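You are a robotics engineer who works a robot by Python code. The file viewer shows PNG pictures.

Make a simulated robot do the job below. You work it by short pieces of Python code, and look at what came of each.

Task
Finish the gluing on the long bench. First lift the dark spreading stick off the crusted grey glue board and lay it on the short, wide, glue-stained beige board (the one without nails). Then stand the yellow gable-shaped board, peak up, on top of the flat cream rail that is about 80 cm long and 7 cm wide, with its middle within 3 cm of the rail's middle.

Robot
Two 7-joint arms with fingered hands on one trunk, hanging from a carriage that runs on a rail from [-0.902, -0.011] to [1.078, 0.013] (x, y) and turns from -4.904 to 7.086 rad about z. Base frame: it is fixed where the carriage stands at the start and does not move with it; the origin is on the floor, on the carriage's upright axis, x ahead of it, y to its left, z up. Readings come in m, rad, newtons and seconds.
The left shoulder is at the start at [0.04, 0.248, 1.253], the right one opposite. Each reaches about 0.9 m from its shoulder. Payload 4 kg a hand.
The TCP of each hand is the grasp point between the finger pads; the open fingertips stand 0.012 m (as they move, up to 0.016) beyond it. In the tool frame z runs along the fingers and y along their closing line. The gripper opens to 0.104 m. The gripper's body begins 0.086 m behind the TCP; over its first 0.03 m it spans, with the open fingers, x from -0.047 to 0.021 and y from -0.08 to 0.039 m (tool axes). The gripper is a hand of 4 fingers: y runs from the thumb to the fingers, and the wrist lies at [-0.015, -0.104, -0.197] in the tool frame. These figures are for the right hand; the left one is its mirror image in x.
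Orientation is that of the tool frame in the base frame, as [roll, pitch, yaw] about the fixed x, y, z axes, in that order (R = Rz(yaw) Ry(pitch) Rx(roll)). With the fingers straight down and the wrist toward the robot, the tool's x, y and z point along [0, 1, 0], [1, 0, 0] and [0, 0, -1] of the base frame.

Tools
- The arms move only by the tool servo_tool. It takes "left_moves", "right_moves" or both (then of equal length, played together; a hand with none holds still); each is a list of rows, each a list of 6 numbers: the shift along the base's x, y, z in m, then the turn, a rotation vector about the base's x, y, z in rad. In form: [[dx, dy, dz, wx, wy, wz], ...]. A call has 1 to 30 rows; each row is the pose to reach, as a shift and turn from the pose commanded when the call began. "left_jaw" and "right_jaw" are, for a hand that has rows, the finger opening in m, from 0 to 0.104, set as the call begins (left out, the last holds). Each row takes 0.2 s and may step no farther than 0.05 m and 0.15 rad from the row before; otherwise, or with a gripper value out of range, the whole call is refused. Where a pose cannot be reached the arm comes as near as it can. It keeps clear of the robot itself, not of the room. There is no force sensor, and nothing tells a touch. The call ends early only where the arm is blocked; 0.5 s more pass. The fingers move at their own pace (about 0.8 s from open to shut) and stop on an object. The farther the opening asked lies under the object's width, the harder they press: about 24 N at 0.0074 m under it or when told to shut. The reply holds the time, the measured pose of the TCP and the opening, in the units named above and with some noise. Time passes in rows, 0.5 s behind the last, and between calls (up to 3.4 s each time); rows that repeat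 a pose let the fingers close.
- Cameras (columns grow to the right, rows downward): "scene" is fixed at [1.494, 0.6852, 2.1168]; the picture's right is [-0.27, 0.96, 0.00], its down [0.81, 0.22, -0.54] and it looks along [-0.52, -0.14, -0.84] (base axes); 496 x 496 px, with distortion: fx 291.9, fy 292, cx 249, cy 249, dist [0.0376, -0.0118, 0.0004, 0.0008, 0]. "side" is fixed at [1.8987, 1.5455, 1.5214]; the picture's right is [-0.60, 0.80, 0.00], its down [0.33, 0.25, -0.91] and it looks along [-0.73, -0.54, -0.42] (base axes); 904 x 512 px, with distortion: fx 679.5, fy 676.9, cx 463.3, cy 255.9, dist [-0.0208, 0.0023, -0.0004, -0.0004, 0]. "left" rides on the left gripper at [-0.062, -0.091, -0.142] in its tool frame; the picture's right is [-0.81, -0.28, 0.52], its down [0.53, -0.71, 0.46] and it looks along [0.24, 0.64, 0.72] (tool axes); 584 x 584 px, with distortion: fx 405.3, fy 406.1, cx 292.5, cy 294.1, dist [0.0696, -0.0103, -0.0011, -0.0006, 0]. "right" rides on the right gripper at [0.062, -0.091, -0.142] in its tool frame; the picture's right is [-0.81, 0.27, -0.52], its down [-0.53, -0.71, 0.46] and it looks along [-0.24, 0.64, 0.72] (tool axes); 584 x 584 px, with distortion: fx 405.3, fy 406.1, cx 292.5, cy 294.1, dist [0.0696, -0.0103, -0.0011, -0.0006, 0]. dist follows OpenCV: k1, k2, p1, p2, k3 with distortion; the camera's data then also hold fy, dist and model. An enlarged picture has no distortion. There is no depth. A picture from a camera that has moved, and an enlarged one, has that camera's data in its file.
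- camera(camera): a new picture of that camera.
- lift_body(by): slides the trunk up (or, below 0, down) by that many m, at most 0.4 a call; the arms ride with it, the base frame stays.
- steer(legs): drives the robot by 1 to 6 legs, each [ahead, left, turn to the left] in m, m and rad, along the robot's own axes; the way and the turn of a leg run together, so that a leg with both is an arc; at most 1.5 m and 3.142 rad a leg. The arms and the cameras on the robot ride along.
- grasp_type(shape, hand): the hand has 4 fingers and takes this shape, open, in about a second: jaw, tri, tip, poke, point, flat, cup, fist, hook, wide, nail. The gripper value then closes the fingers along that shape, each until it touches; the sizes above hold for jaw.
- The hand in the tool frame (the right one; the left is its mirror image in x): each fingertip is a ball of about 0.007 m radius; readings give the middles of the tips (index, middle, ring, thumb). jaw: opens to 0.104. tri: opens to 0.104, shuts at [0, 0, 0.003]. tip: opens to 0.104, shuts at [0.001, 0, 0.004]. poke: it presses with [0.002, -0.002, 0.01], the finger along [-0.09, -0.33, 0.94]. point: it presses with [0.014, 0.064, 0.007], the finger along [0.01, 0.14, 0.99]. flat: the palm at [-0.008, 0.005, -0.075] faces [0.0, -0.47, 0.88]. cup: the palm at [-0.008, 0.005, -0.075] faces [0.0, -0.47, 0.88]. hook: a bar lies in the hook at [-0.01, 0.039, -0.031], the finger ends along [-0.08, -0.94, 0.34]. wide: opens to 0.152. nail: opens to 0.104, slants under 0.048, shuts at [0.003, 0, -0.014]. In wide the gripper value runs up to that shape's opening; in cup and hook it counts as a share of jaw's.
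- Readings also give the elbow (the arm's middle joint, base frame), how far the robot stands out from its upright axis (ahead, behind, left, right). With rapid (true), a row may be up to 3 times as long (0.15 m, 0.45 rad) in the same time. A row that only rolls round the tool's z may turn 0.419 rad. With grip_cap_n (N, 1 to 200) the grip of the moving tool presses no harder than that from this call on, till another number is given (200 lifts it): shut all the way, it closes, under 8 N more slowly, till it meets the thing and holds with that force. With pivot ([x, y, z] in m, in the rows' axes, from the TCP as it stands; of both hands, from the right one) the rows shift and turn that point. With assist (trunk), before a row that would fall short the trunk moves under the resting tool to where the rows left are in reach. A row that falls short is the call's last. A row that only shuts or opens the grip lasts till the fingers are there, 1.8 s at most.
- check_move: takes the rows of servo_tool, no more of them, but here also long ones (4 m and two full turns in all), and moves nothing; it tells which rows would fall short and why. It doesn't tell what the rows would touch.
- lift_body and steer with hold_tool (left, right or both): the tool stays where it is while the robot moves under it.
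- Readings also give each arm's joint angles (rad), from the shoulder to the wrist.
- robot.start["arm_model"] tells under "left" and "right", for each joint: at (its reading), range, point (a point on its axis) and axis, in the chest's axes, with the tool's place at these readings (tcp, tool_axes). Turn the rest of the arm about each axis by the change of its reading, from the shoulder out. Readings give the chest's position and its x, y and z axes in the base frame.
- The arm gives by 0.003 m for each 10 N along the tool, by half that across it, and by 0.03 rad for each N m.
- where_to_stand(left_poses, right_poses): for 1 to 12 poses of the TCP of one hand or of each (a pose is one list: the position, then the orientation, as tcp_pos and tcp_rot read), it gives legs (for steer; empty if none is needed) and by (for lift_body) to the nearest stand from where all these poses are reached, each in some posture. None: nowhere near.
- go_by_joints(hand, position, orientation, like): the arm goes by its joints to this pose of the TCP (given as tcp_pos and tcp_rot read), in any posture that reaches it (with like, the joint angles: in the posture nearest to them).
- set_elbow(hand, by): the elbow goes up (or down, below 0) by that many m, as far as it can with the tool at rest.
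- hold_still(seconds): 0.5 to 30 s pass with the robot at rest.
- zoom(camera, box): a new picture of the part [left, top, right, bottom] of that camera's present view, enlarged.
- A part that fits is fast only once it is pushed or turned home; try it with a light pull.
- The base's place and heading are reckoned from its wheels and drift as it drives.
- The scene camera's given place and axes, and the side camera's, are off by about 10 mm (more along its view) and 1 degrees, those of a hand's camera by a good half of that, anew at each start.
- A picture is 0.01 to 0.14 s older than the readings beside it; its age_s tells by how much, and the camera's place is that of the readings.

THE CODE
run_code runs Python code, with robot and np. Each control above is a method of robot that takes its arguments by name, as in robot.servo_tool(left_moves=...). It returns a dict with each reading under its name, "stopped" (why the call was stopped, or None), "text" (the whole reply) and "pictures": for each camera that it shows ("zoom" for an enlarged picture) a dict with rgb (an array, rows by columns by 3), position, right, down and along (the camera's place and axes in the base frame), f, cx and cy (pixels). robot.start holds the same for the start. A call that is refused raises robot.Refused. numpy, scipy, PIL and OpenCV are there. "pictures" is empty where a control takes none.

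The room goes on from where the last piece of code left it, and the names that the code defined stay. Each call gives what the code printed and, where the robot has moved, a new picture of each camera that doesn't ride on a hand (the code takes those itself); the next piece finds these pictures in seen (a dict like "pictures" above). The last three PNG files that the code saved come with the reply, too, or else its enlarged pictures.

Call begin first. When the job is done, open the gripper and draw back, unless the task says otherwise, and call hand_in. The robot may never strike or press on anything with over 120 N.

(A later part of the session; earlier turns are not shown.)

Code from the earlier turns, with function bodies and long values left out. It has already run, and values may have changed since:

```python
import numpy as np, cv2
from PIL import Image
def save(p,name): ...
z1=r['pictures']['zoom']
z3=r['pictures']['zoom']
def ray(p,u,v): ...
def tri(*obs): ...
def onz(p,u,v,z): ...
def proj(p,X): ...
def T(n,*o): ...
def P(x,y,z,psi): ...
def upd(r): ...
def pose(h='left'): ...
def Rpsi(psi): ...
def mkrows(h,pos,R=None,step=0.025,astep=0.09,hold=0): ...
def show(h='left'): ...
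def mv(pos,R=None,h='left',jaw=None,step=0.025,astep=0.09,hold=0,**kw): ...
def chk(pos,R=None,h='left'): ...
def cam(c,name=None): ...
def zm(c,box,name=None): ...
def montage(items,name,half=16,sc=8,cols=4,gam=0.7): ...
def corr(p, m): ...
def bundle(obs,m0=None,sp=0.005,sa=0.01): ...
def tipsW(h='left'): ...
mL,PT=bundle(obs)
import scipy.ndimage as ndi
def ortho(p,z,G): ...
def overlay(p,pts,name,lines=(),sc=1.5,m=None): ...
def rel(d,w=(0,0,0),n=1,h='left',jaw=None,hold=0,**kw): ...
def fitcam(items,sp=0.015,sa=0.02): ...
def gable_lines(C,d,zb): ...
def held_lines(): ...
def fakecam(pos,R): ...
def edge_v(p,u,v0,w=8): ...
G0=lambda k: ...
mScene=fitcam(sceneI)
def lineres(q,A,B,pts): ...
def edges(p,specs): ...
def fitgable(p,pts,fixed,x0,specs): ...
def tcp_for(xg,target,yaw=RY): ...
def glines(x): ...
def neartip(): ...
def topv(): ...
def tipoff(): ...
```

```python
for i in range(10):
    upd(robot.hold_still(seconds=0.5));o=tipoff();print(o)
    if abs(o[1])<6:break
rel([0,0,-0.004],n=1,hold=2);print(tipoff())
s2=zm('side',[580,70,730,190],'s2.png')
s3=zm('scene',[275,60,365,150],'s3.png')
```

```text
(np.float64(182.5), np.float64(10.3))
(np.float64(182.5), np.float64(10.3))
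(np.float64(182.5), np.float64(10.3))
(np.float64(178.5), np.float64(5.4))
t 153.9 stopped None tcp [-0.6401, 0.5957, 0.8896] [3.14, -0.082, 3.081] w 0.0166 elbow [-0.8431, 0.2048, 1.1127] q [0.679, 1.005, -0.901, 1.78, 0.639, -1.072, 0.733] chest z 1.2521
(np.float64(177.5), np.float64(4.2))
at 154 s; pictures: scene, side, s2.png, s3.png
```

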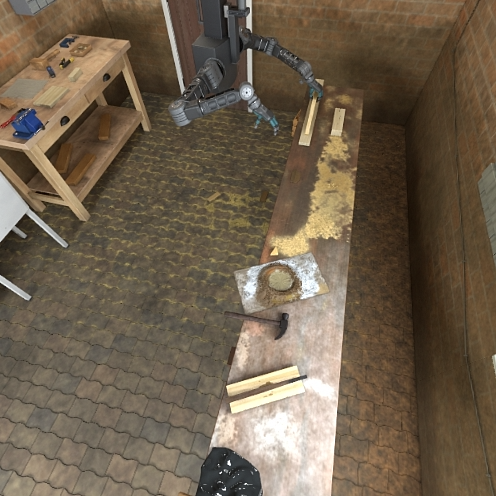

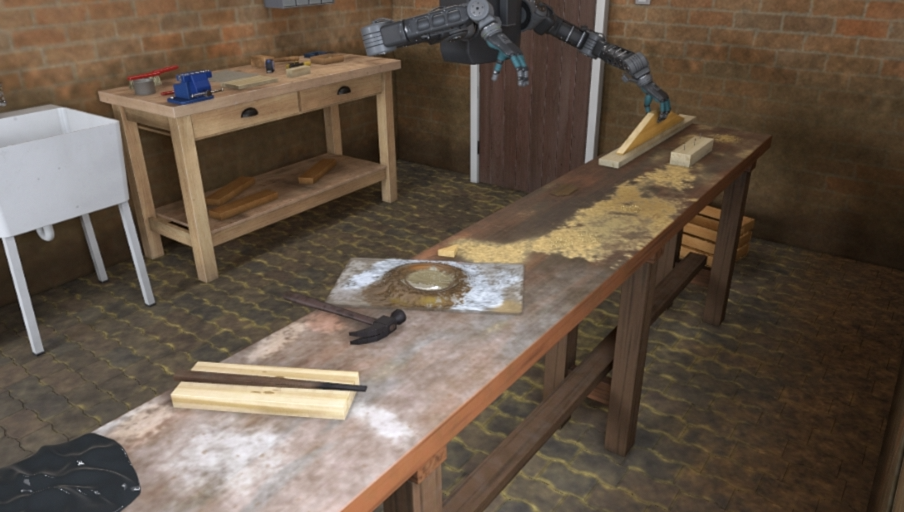

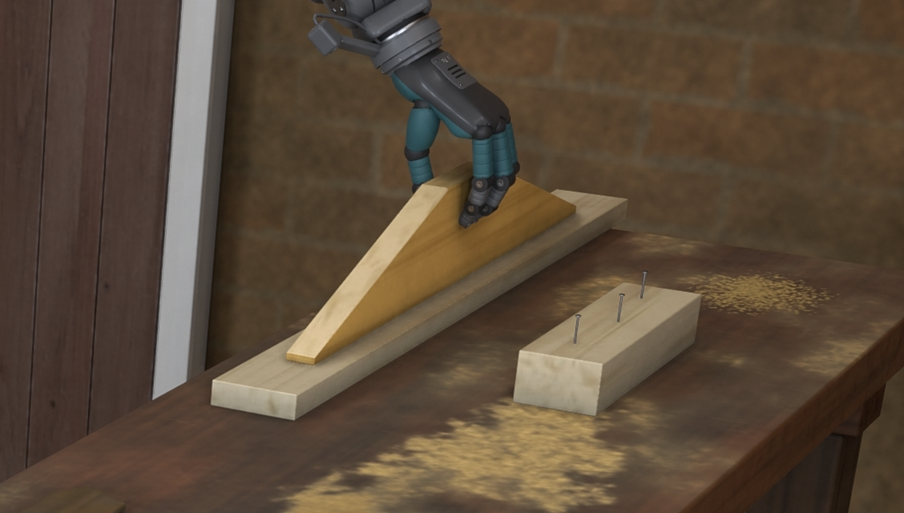

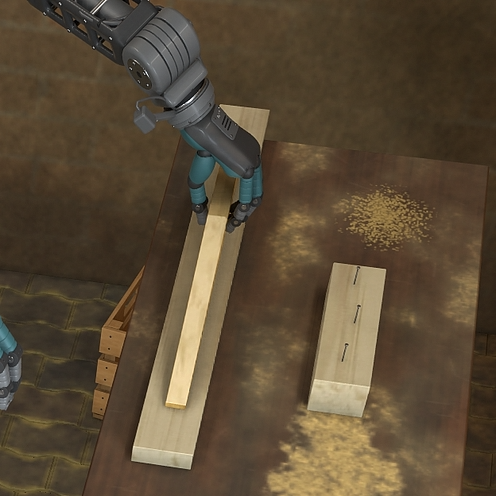

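```python
rel([0,0,0],hold=2,jaw=0.0,grip_cap_n=5)
rel([0,0,0],hold=3,jaw=0.034);print(tipoff())
rel([0,0,0],hold=3,jaw=0.07);print(tipoff())
s1=zm('side',[580,70,730,190],'s1.png')
rel([0,0,0.14],n=10);print(tipoff())
s2=zm('side',[580,70,730,190],'s2.png')
s3=zm('scene',[275,60,365,150],'s3.png')
```

```text
t 155.0 stopped None tcp [-0.6404, 0.5956, 0.8892] [3.141, -0.085, 3.084] w 0.0199 elbow [-0.8447, 0.2027, 1.1144] q [0.677, 1.004, -0.902, 1.782, 0.634, -1.075, 0.738] chest z 1.252
t 156.5 stopped None tcp [-0.6396, 0.5954, 0.8862] [3.139, -0.082, 3.081] w 0.0343 elbow [-0.8447, 0.2027, 1.1144] q [0.675, 1.004, -0.902, 1.778, 0.634, -1.07, 0.737] chest z 1.252
(np.float64(177.5), np.float64(4.2))
t 157.9 stopped None tcp [-0.6396, 0.5954, 0.8862] [3.139, -0.082, 3.081] w 0.0696 elbow [-0.8447, 0.2027, 1.1144] q [0.675, 1.004, -0.902, 1.778, 0.634, -1.07, 0.737] chest z 1.252
(np.float64(177.5), np.float64(4.2))
t 160.4 stopped None tcp [-0.6407, 0.596, 1.0259] [3.139, -0.082, 3.081] w 0.0696 elbow [-0.8579, 0.2145, 1.154] q [0.859, 1.058, -0.794, 1.899, 0.838, -1.328, 0.656] chest z 1.2544
(np.float64(177.5), np.float64(4.2))
at 160 s; pictures: scene, side, s1.png, s2.png, s3.png
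```

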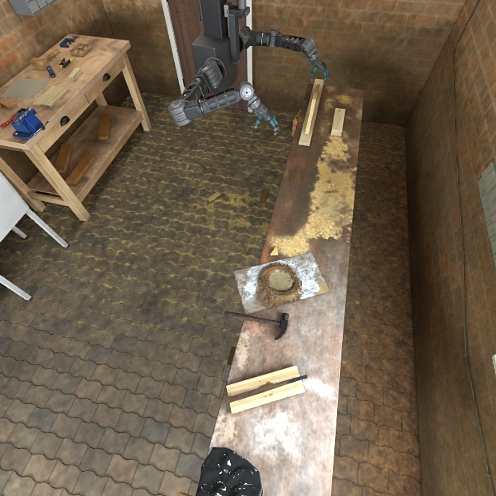

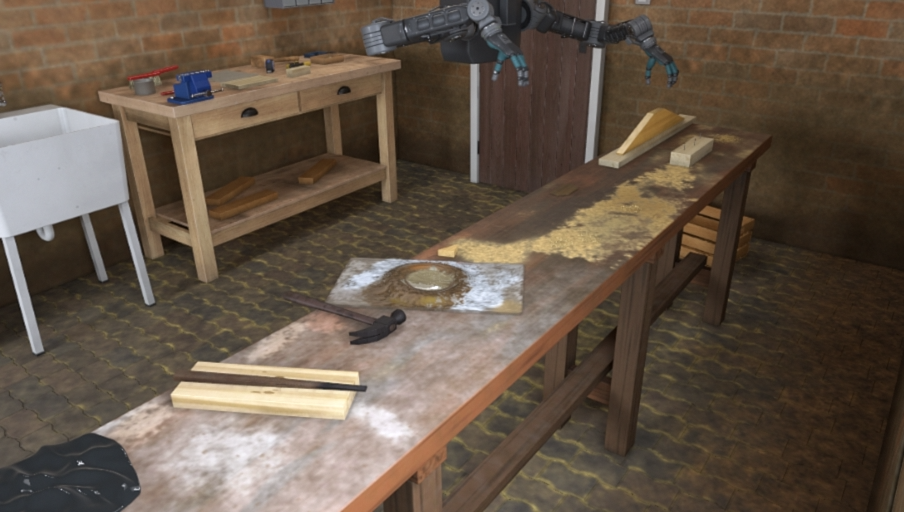

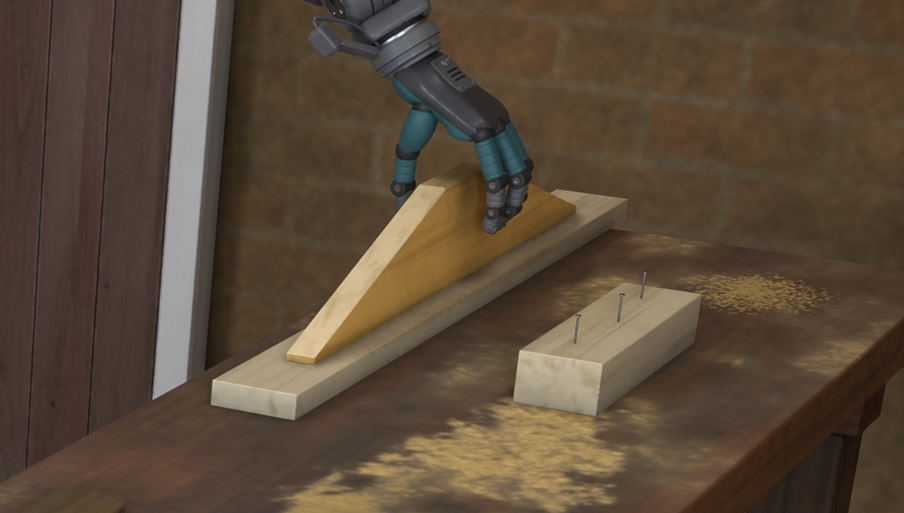

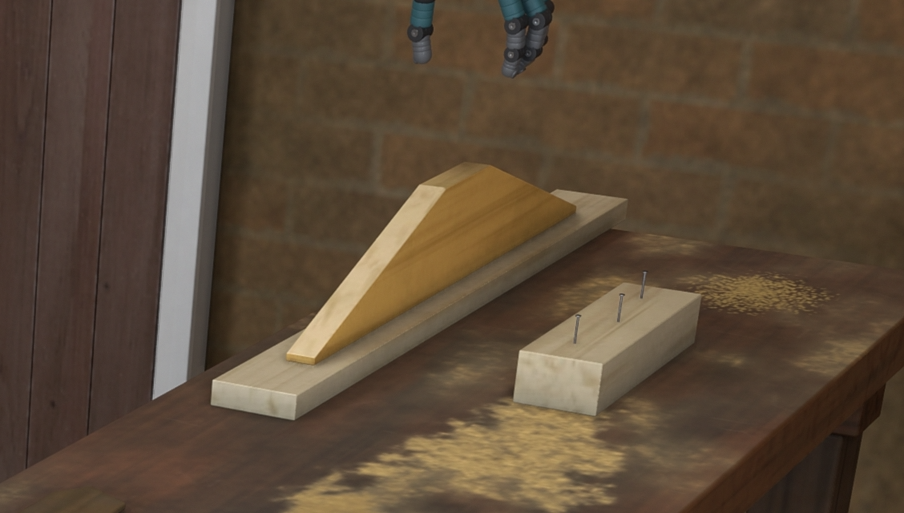

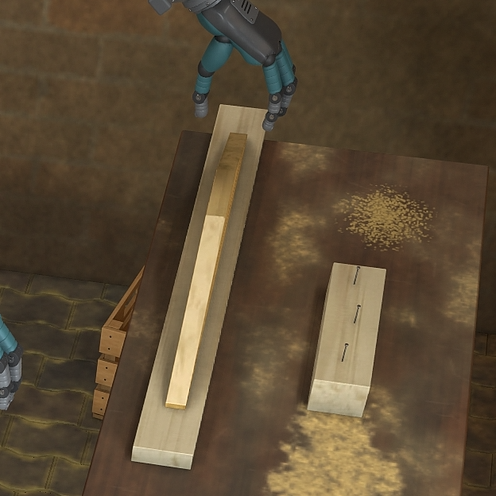

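```python
mv([-0.38,0.56,1.05],Rpsi(87),jaw=0.104,grip_cap_n=200);VA=cam('left','va.png')
chk([-1.08,0.53,1.05],Rpsi(100))
mv([-1.08,0.53,1.05],Rpsi(100));VB=cam('left','vb.png')
```

```text
t 163.7 stopped None tcp [-0.38, 0.5588, 1.053] [3.137, -0.006, 3.09] w 0.103 elbow [-0.7019, 0.3244, 1.1166] q [1.051, 0.475, -1.0, 1.887, 0.588, -1.696, 1.037] chest z 1.2535
every row is in reach
left fingertips at the last pose, as now bent (base frame): [[-1.083, 0.588, 1.044], [-1.1, 0.587, 1.043], [-1.116, 0.584, 1.047], [-1.068, 0.472, 1.045]]
t 170.0 stopped None tcp [-1.0784, 0.5333, 1.0469] [-3.136, 0.003, -2.965] w 0.103 elbow [-0.9116, 0.1137, 1.2334] q [0.66, 1.501, -0.59, 1.077, 1.648, -0.984, -0.264] chest z 1.2504
at 170 s; pictures: scene, side, va.png, vb.png
```

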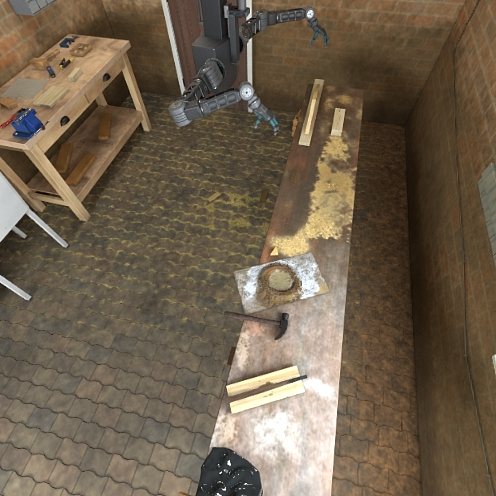

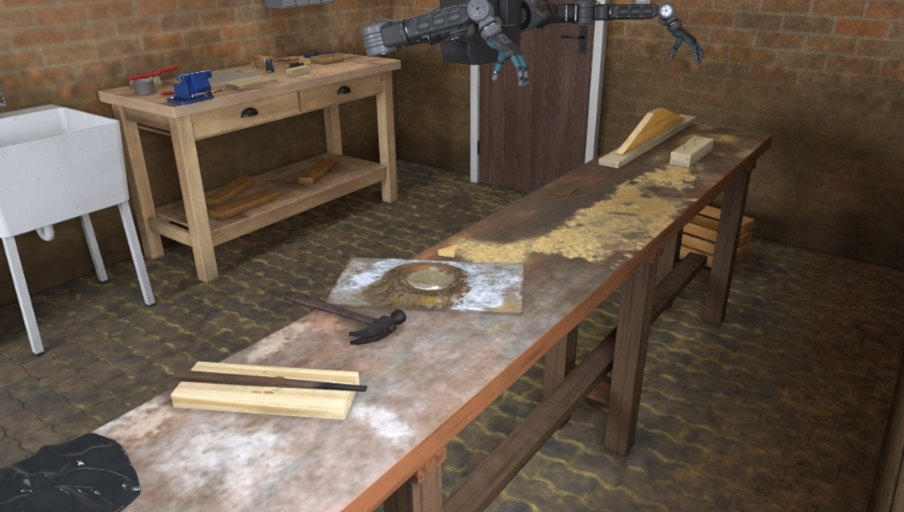

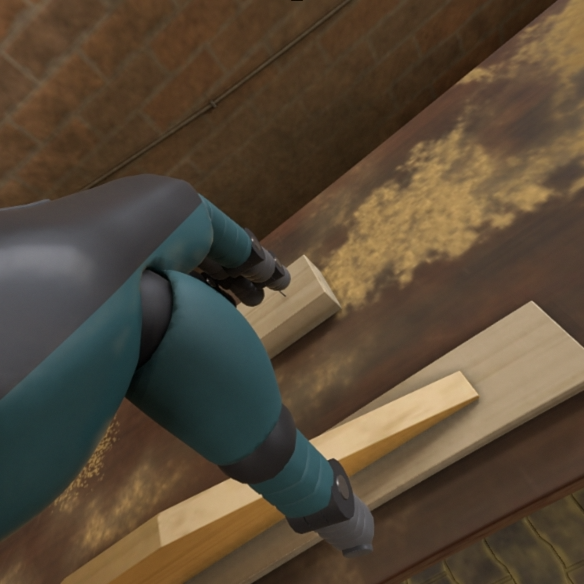

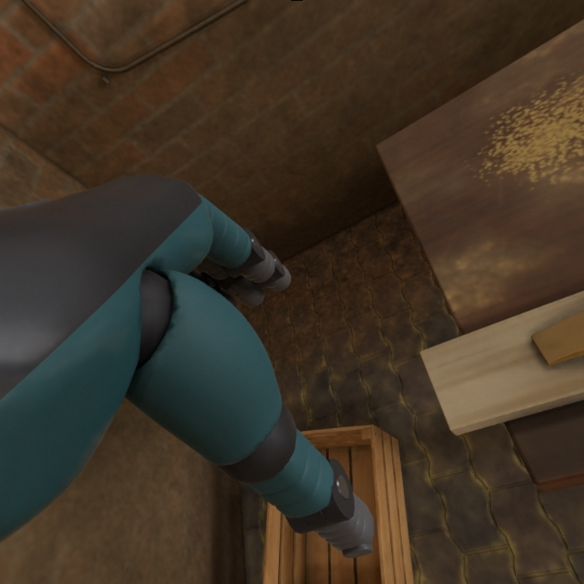

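```python
a,b=corr(VA,mL),corr(VB,mL);z=0.823
rn=onz(a,531,301,z);gn_=(onz(a,460,371,z+.005)+onz(a,479,396,z+.005))/2
rf=(onz(b,420,352,z)+onz(b,451,430,z))/2;gf=(onz(b,532,336,z+.005)+onz(b,549,364,z+.005))/2
rn[1]-=0.0372
print('rail',rn,rf,'gable',gn_,gf);print('gaps',rn[0]-gn_[0],gf[0]-rf[0],'middle offset',((gn_+gf)-(rn+rf))[:2]/2)
mv([-0.72,0.40,1.12],Rpsi(90))
upd(robot.hold_still(seconds=3))
s2=zm('side',[580,70,730,190],'s2.png')
s1=zm('side',[150,230,560,440],'s1.png')
s3=zm('scene',[205,235,395,425],'s3.png')
```

```text
rail [-0.2384  0.5926  0.823 ] [-1.055   0.5867  0.823 ] gable [-0.3217  0.5951  0.828 ] [-0.9668  0.5878  0.828 ]
gaps 0.08332532979778745 0.08816328139377538 middle offset [0.0024 0.0018]
t 173.5 stopped None tcp [-0.7205, 0.3936, 1.1218] [3.14, -0.004, -3.137] w 0.103 elbow [-0.8663, -0.0254, 1.4135] q [0.642, 2.225, -0.623, 2.459, 1.559, -0.724, 0.742] chest z 1.2518
at 177 s; pictures: scene, side, s2.png, s1.png, s3.png
```

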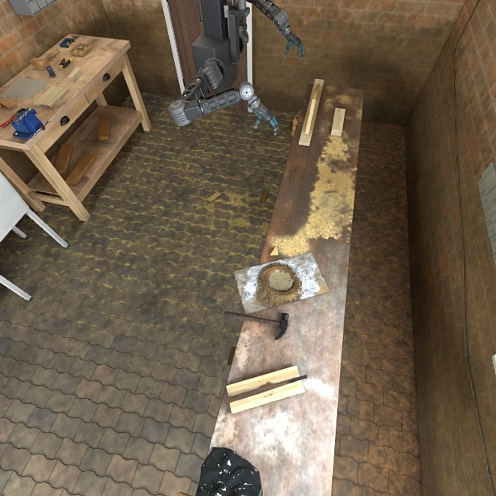

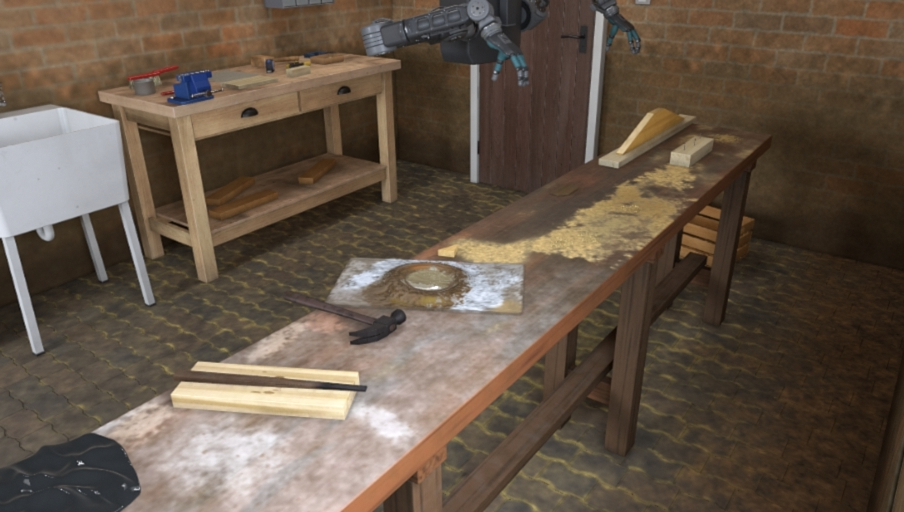

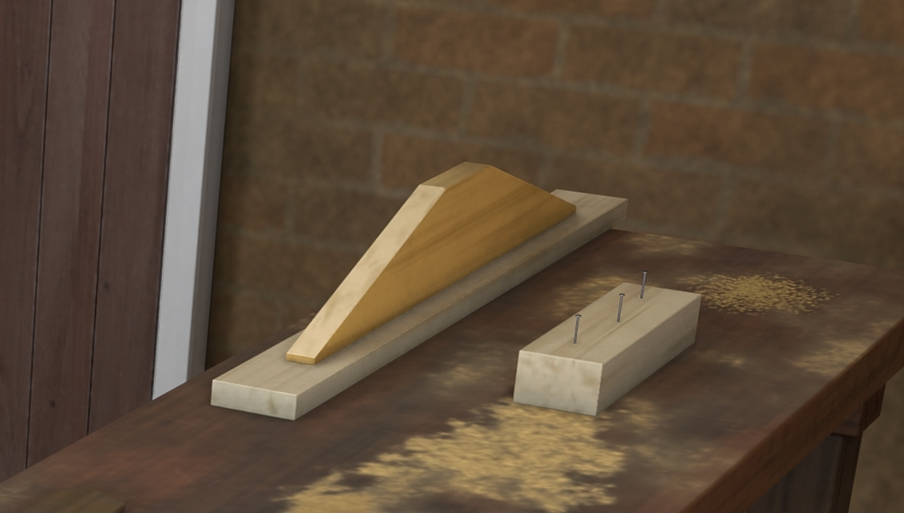

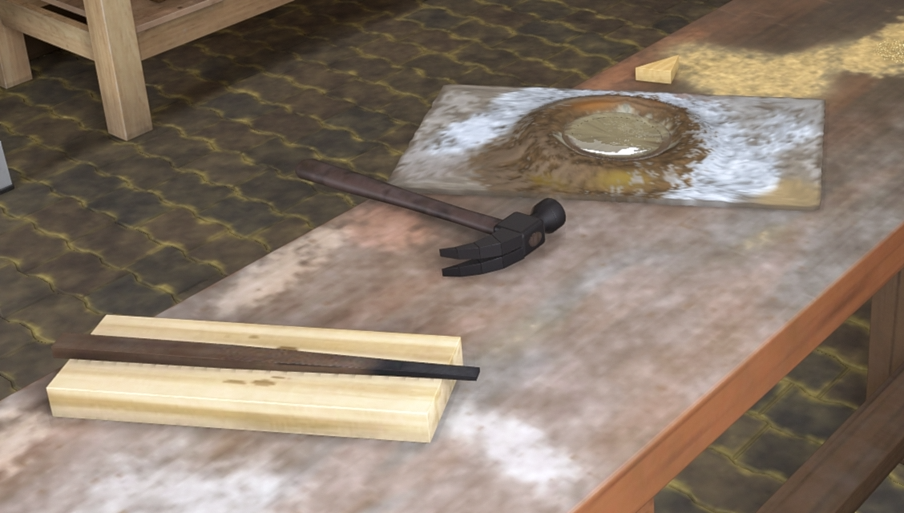

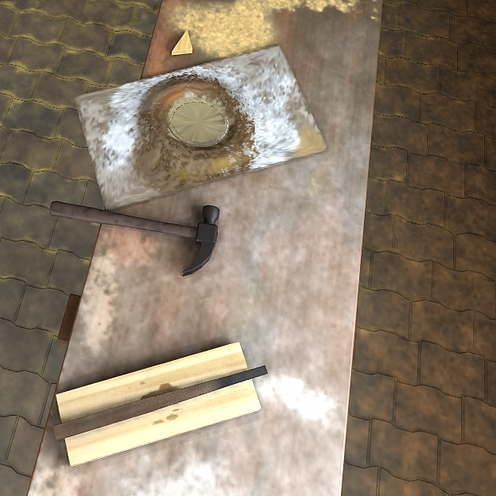

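```python
e1=zm('side',[260,220,560,370]);e3=zm('scene',[200,230,350,420])
Image.fromarray(np.vstack([z1['rgb'],e1['rgb']])).save('c1.png')
Image.fromarray(np.hstack([z3['rgb'],e3['rgb']])).save('c2.png')
e4=zm('scene',[255,258,305,308],'c3.png')
```

```text
at 177 s; pictures: c1.png, c2.png, c3.png
```

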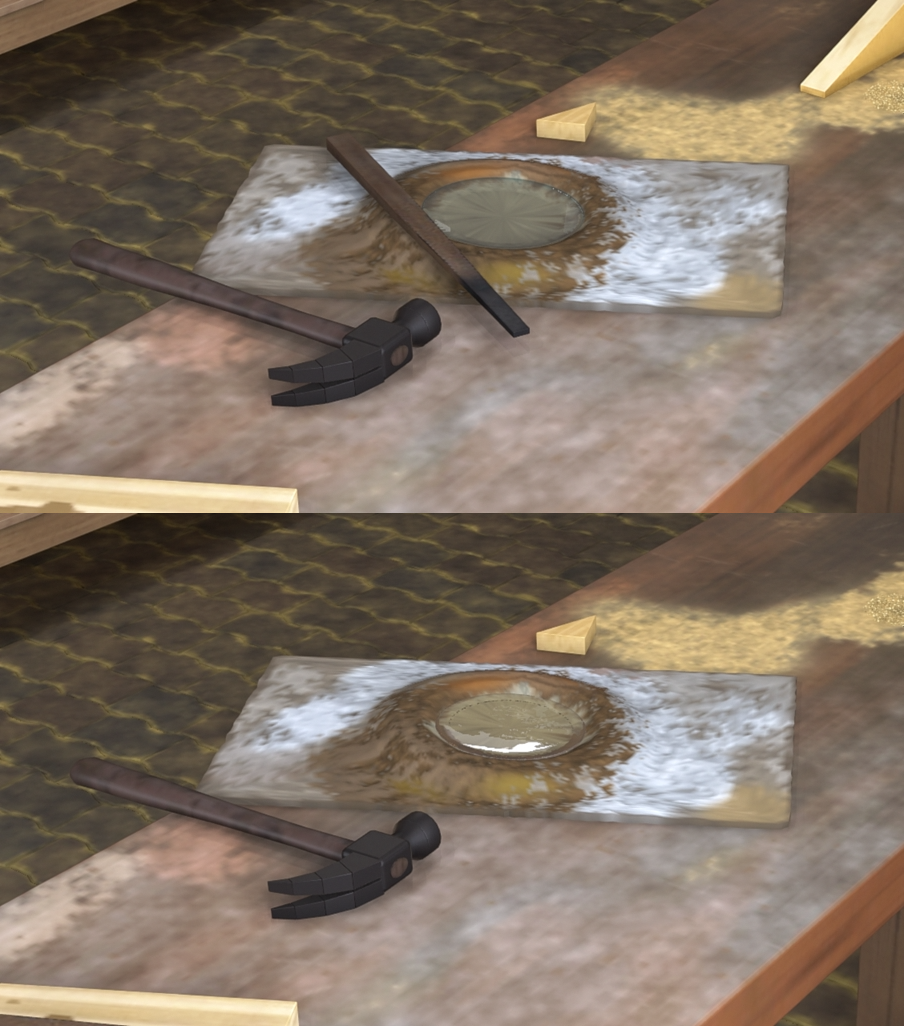

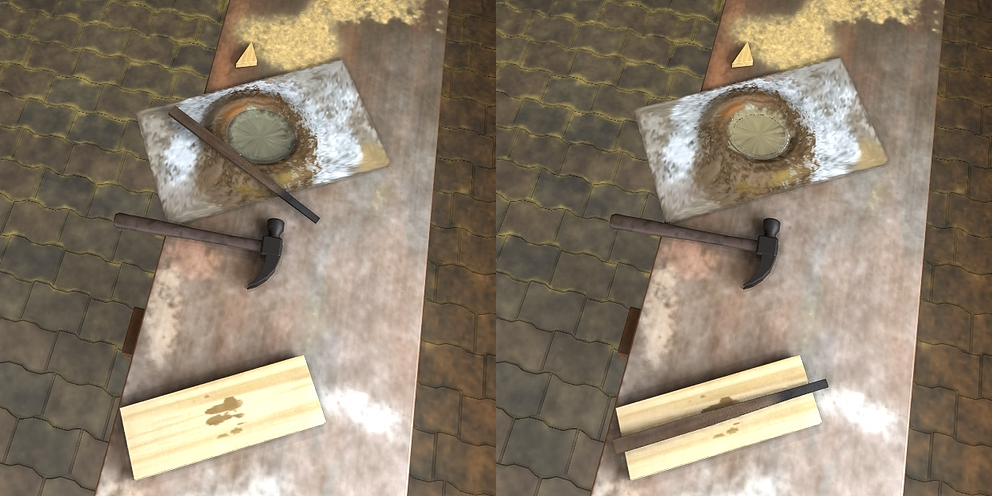

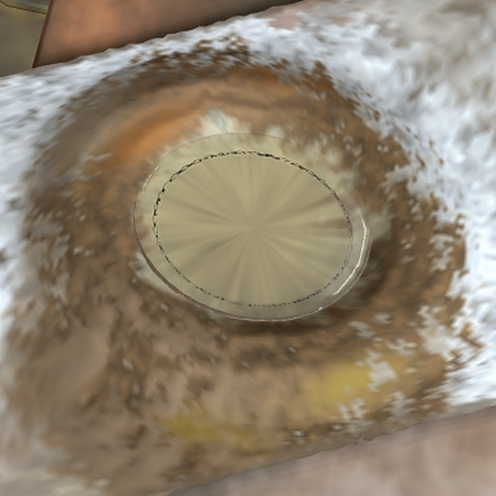

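```python
out=[]
for c in('scene','side'):
    A=robot.start['pictures'][c]['rgb'].astype(np.float32);B=cam(c)['rgb'].astype(np.float32)
    A=cv2.GaussianBlur(A,(0,0),1);B=cv2.GaussianBlur(B,(0,0),1)
    d=np.log(B+10)-np.log(A+10);d-=np.median(d,(0,1))
    Image.fromarray(np.clip(128+d*350,0,255).astype(np.uint8)).resize((int(A.shape[1]*1.4),int(A.shape[0]*1.4))).save('d_'+c+'.png')
e5=zm('side',[370,240,490,315],'c3.png')
```

```text
at 177 s; pictures: d_scene.png, d_side.png, c3.png
```

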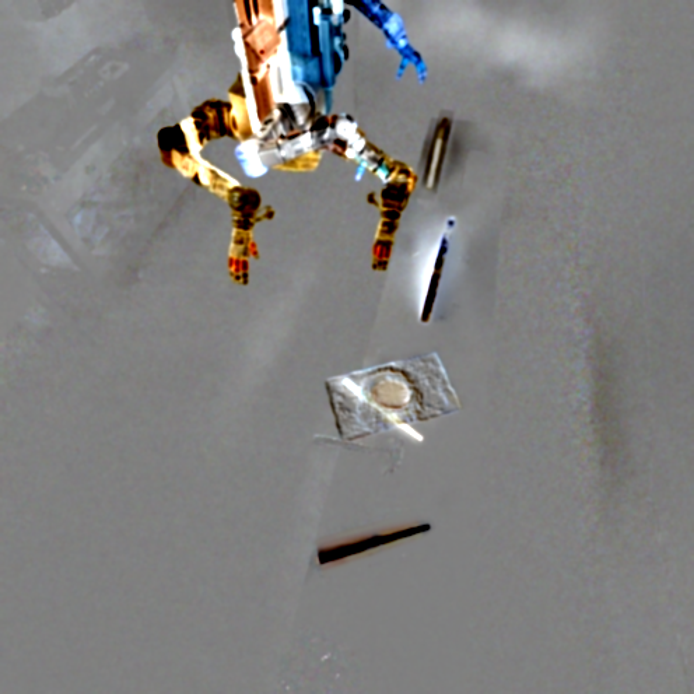

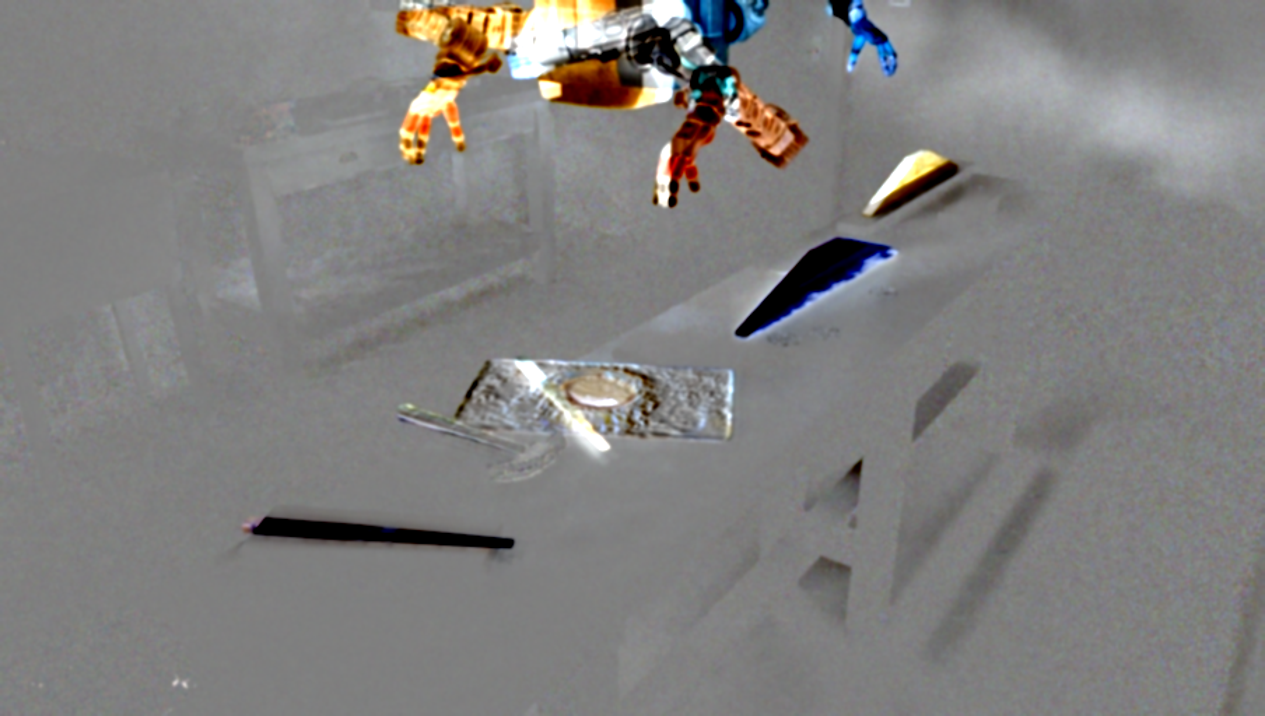

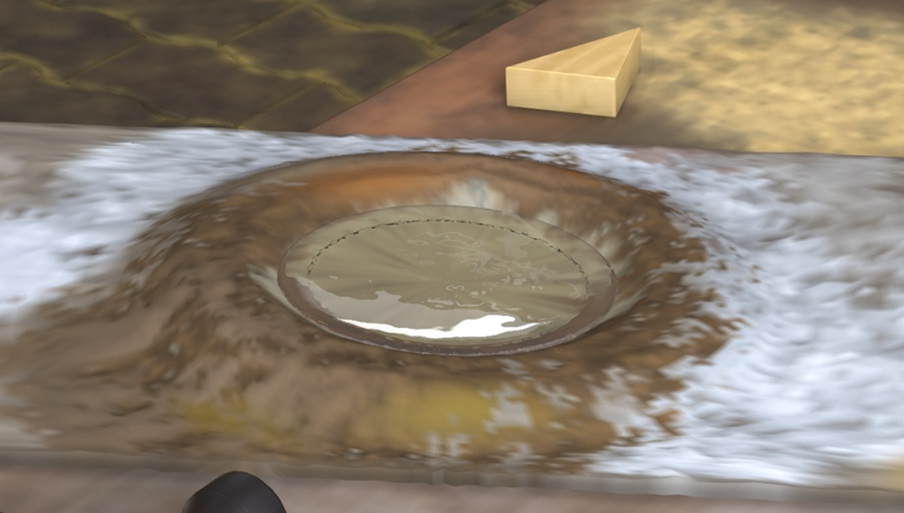

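Request:
hand_in()

```text
Handed in.
```

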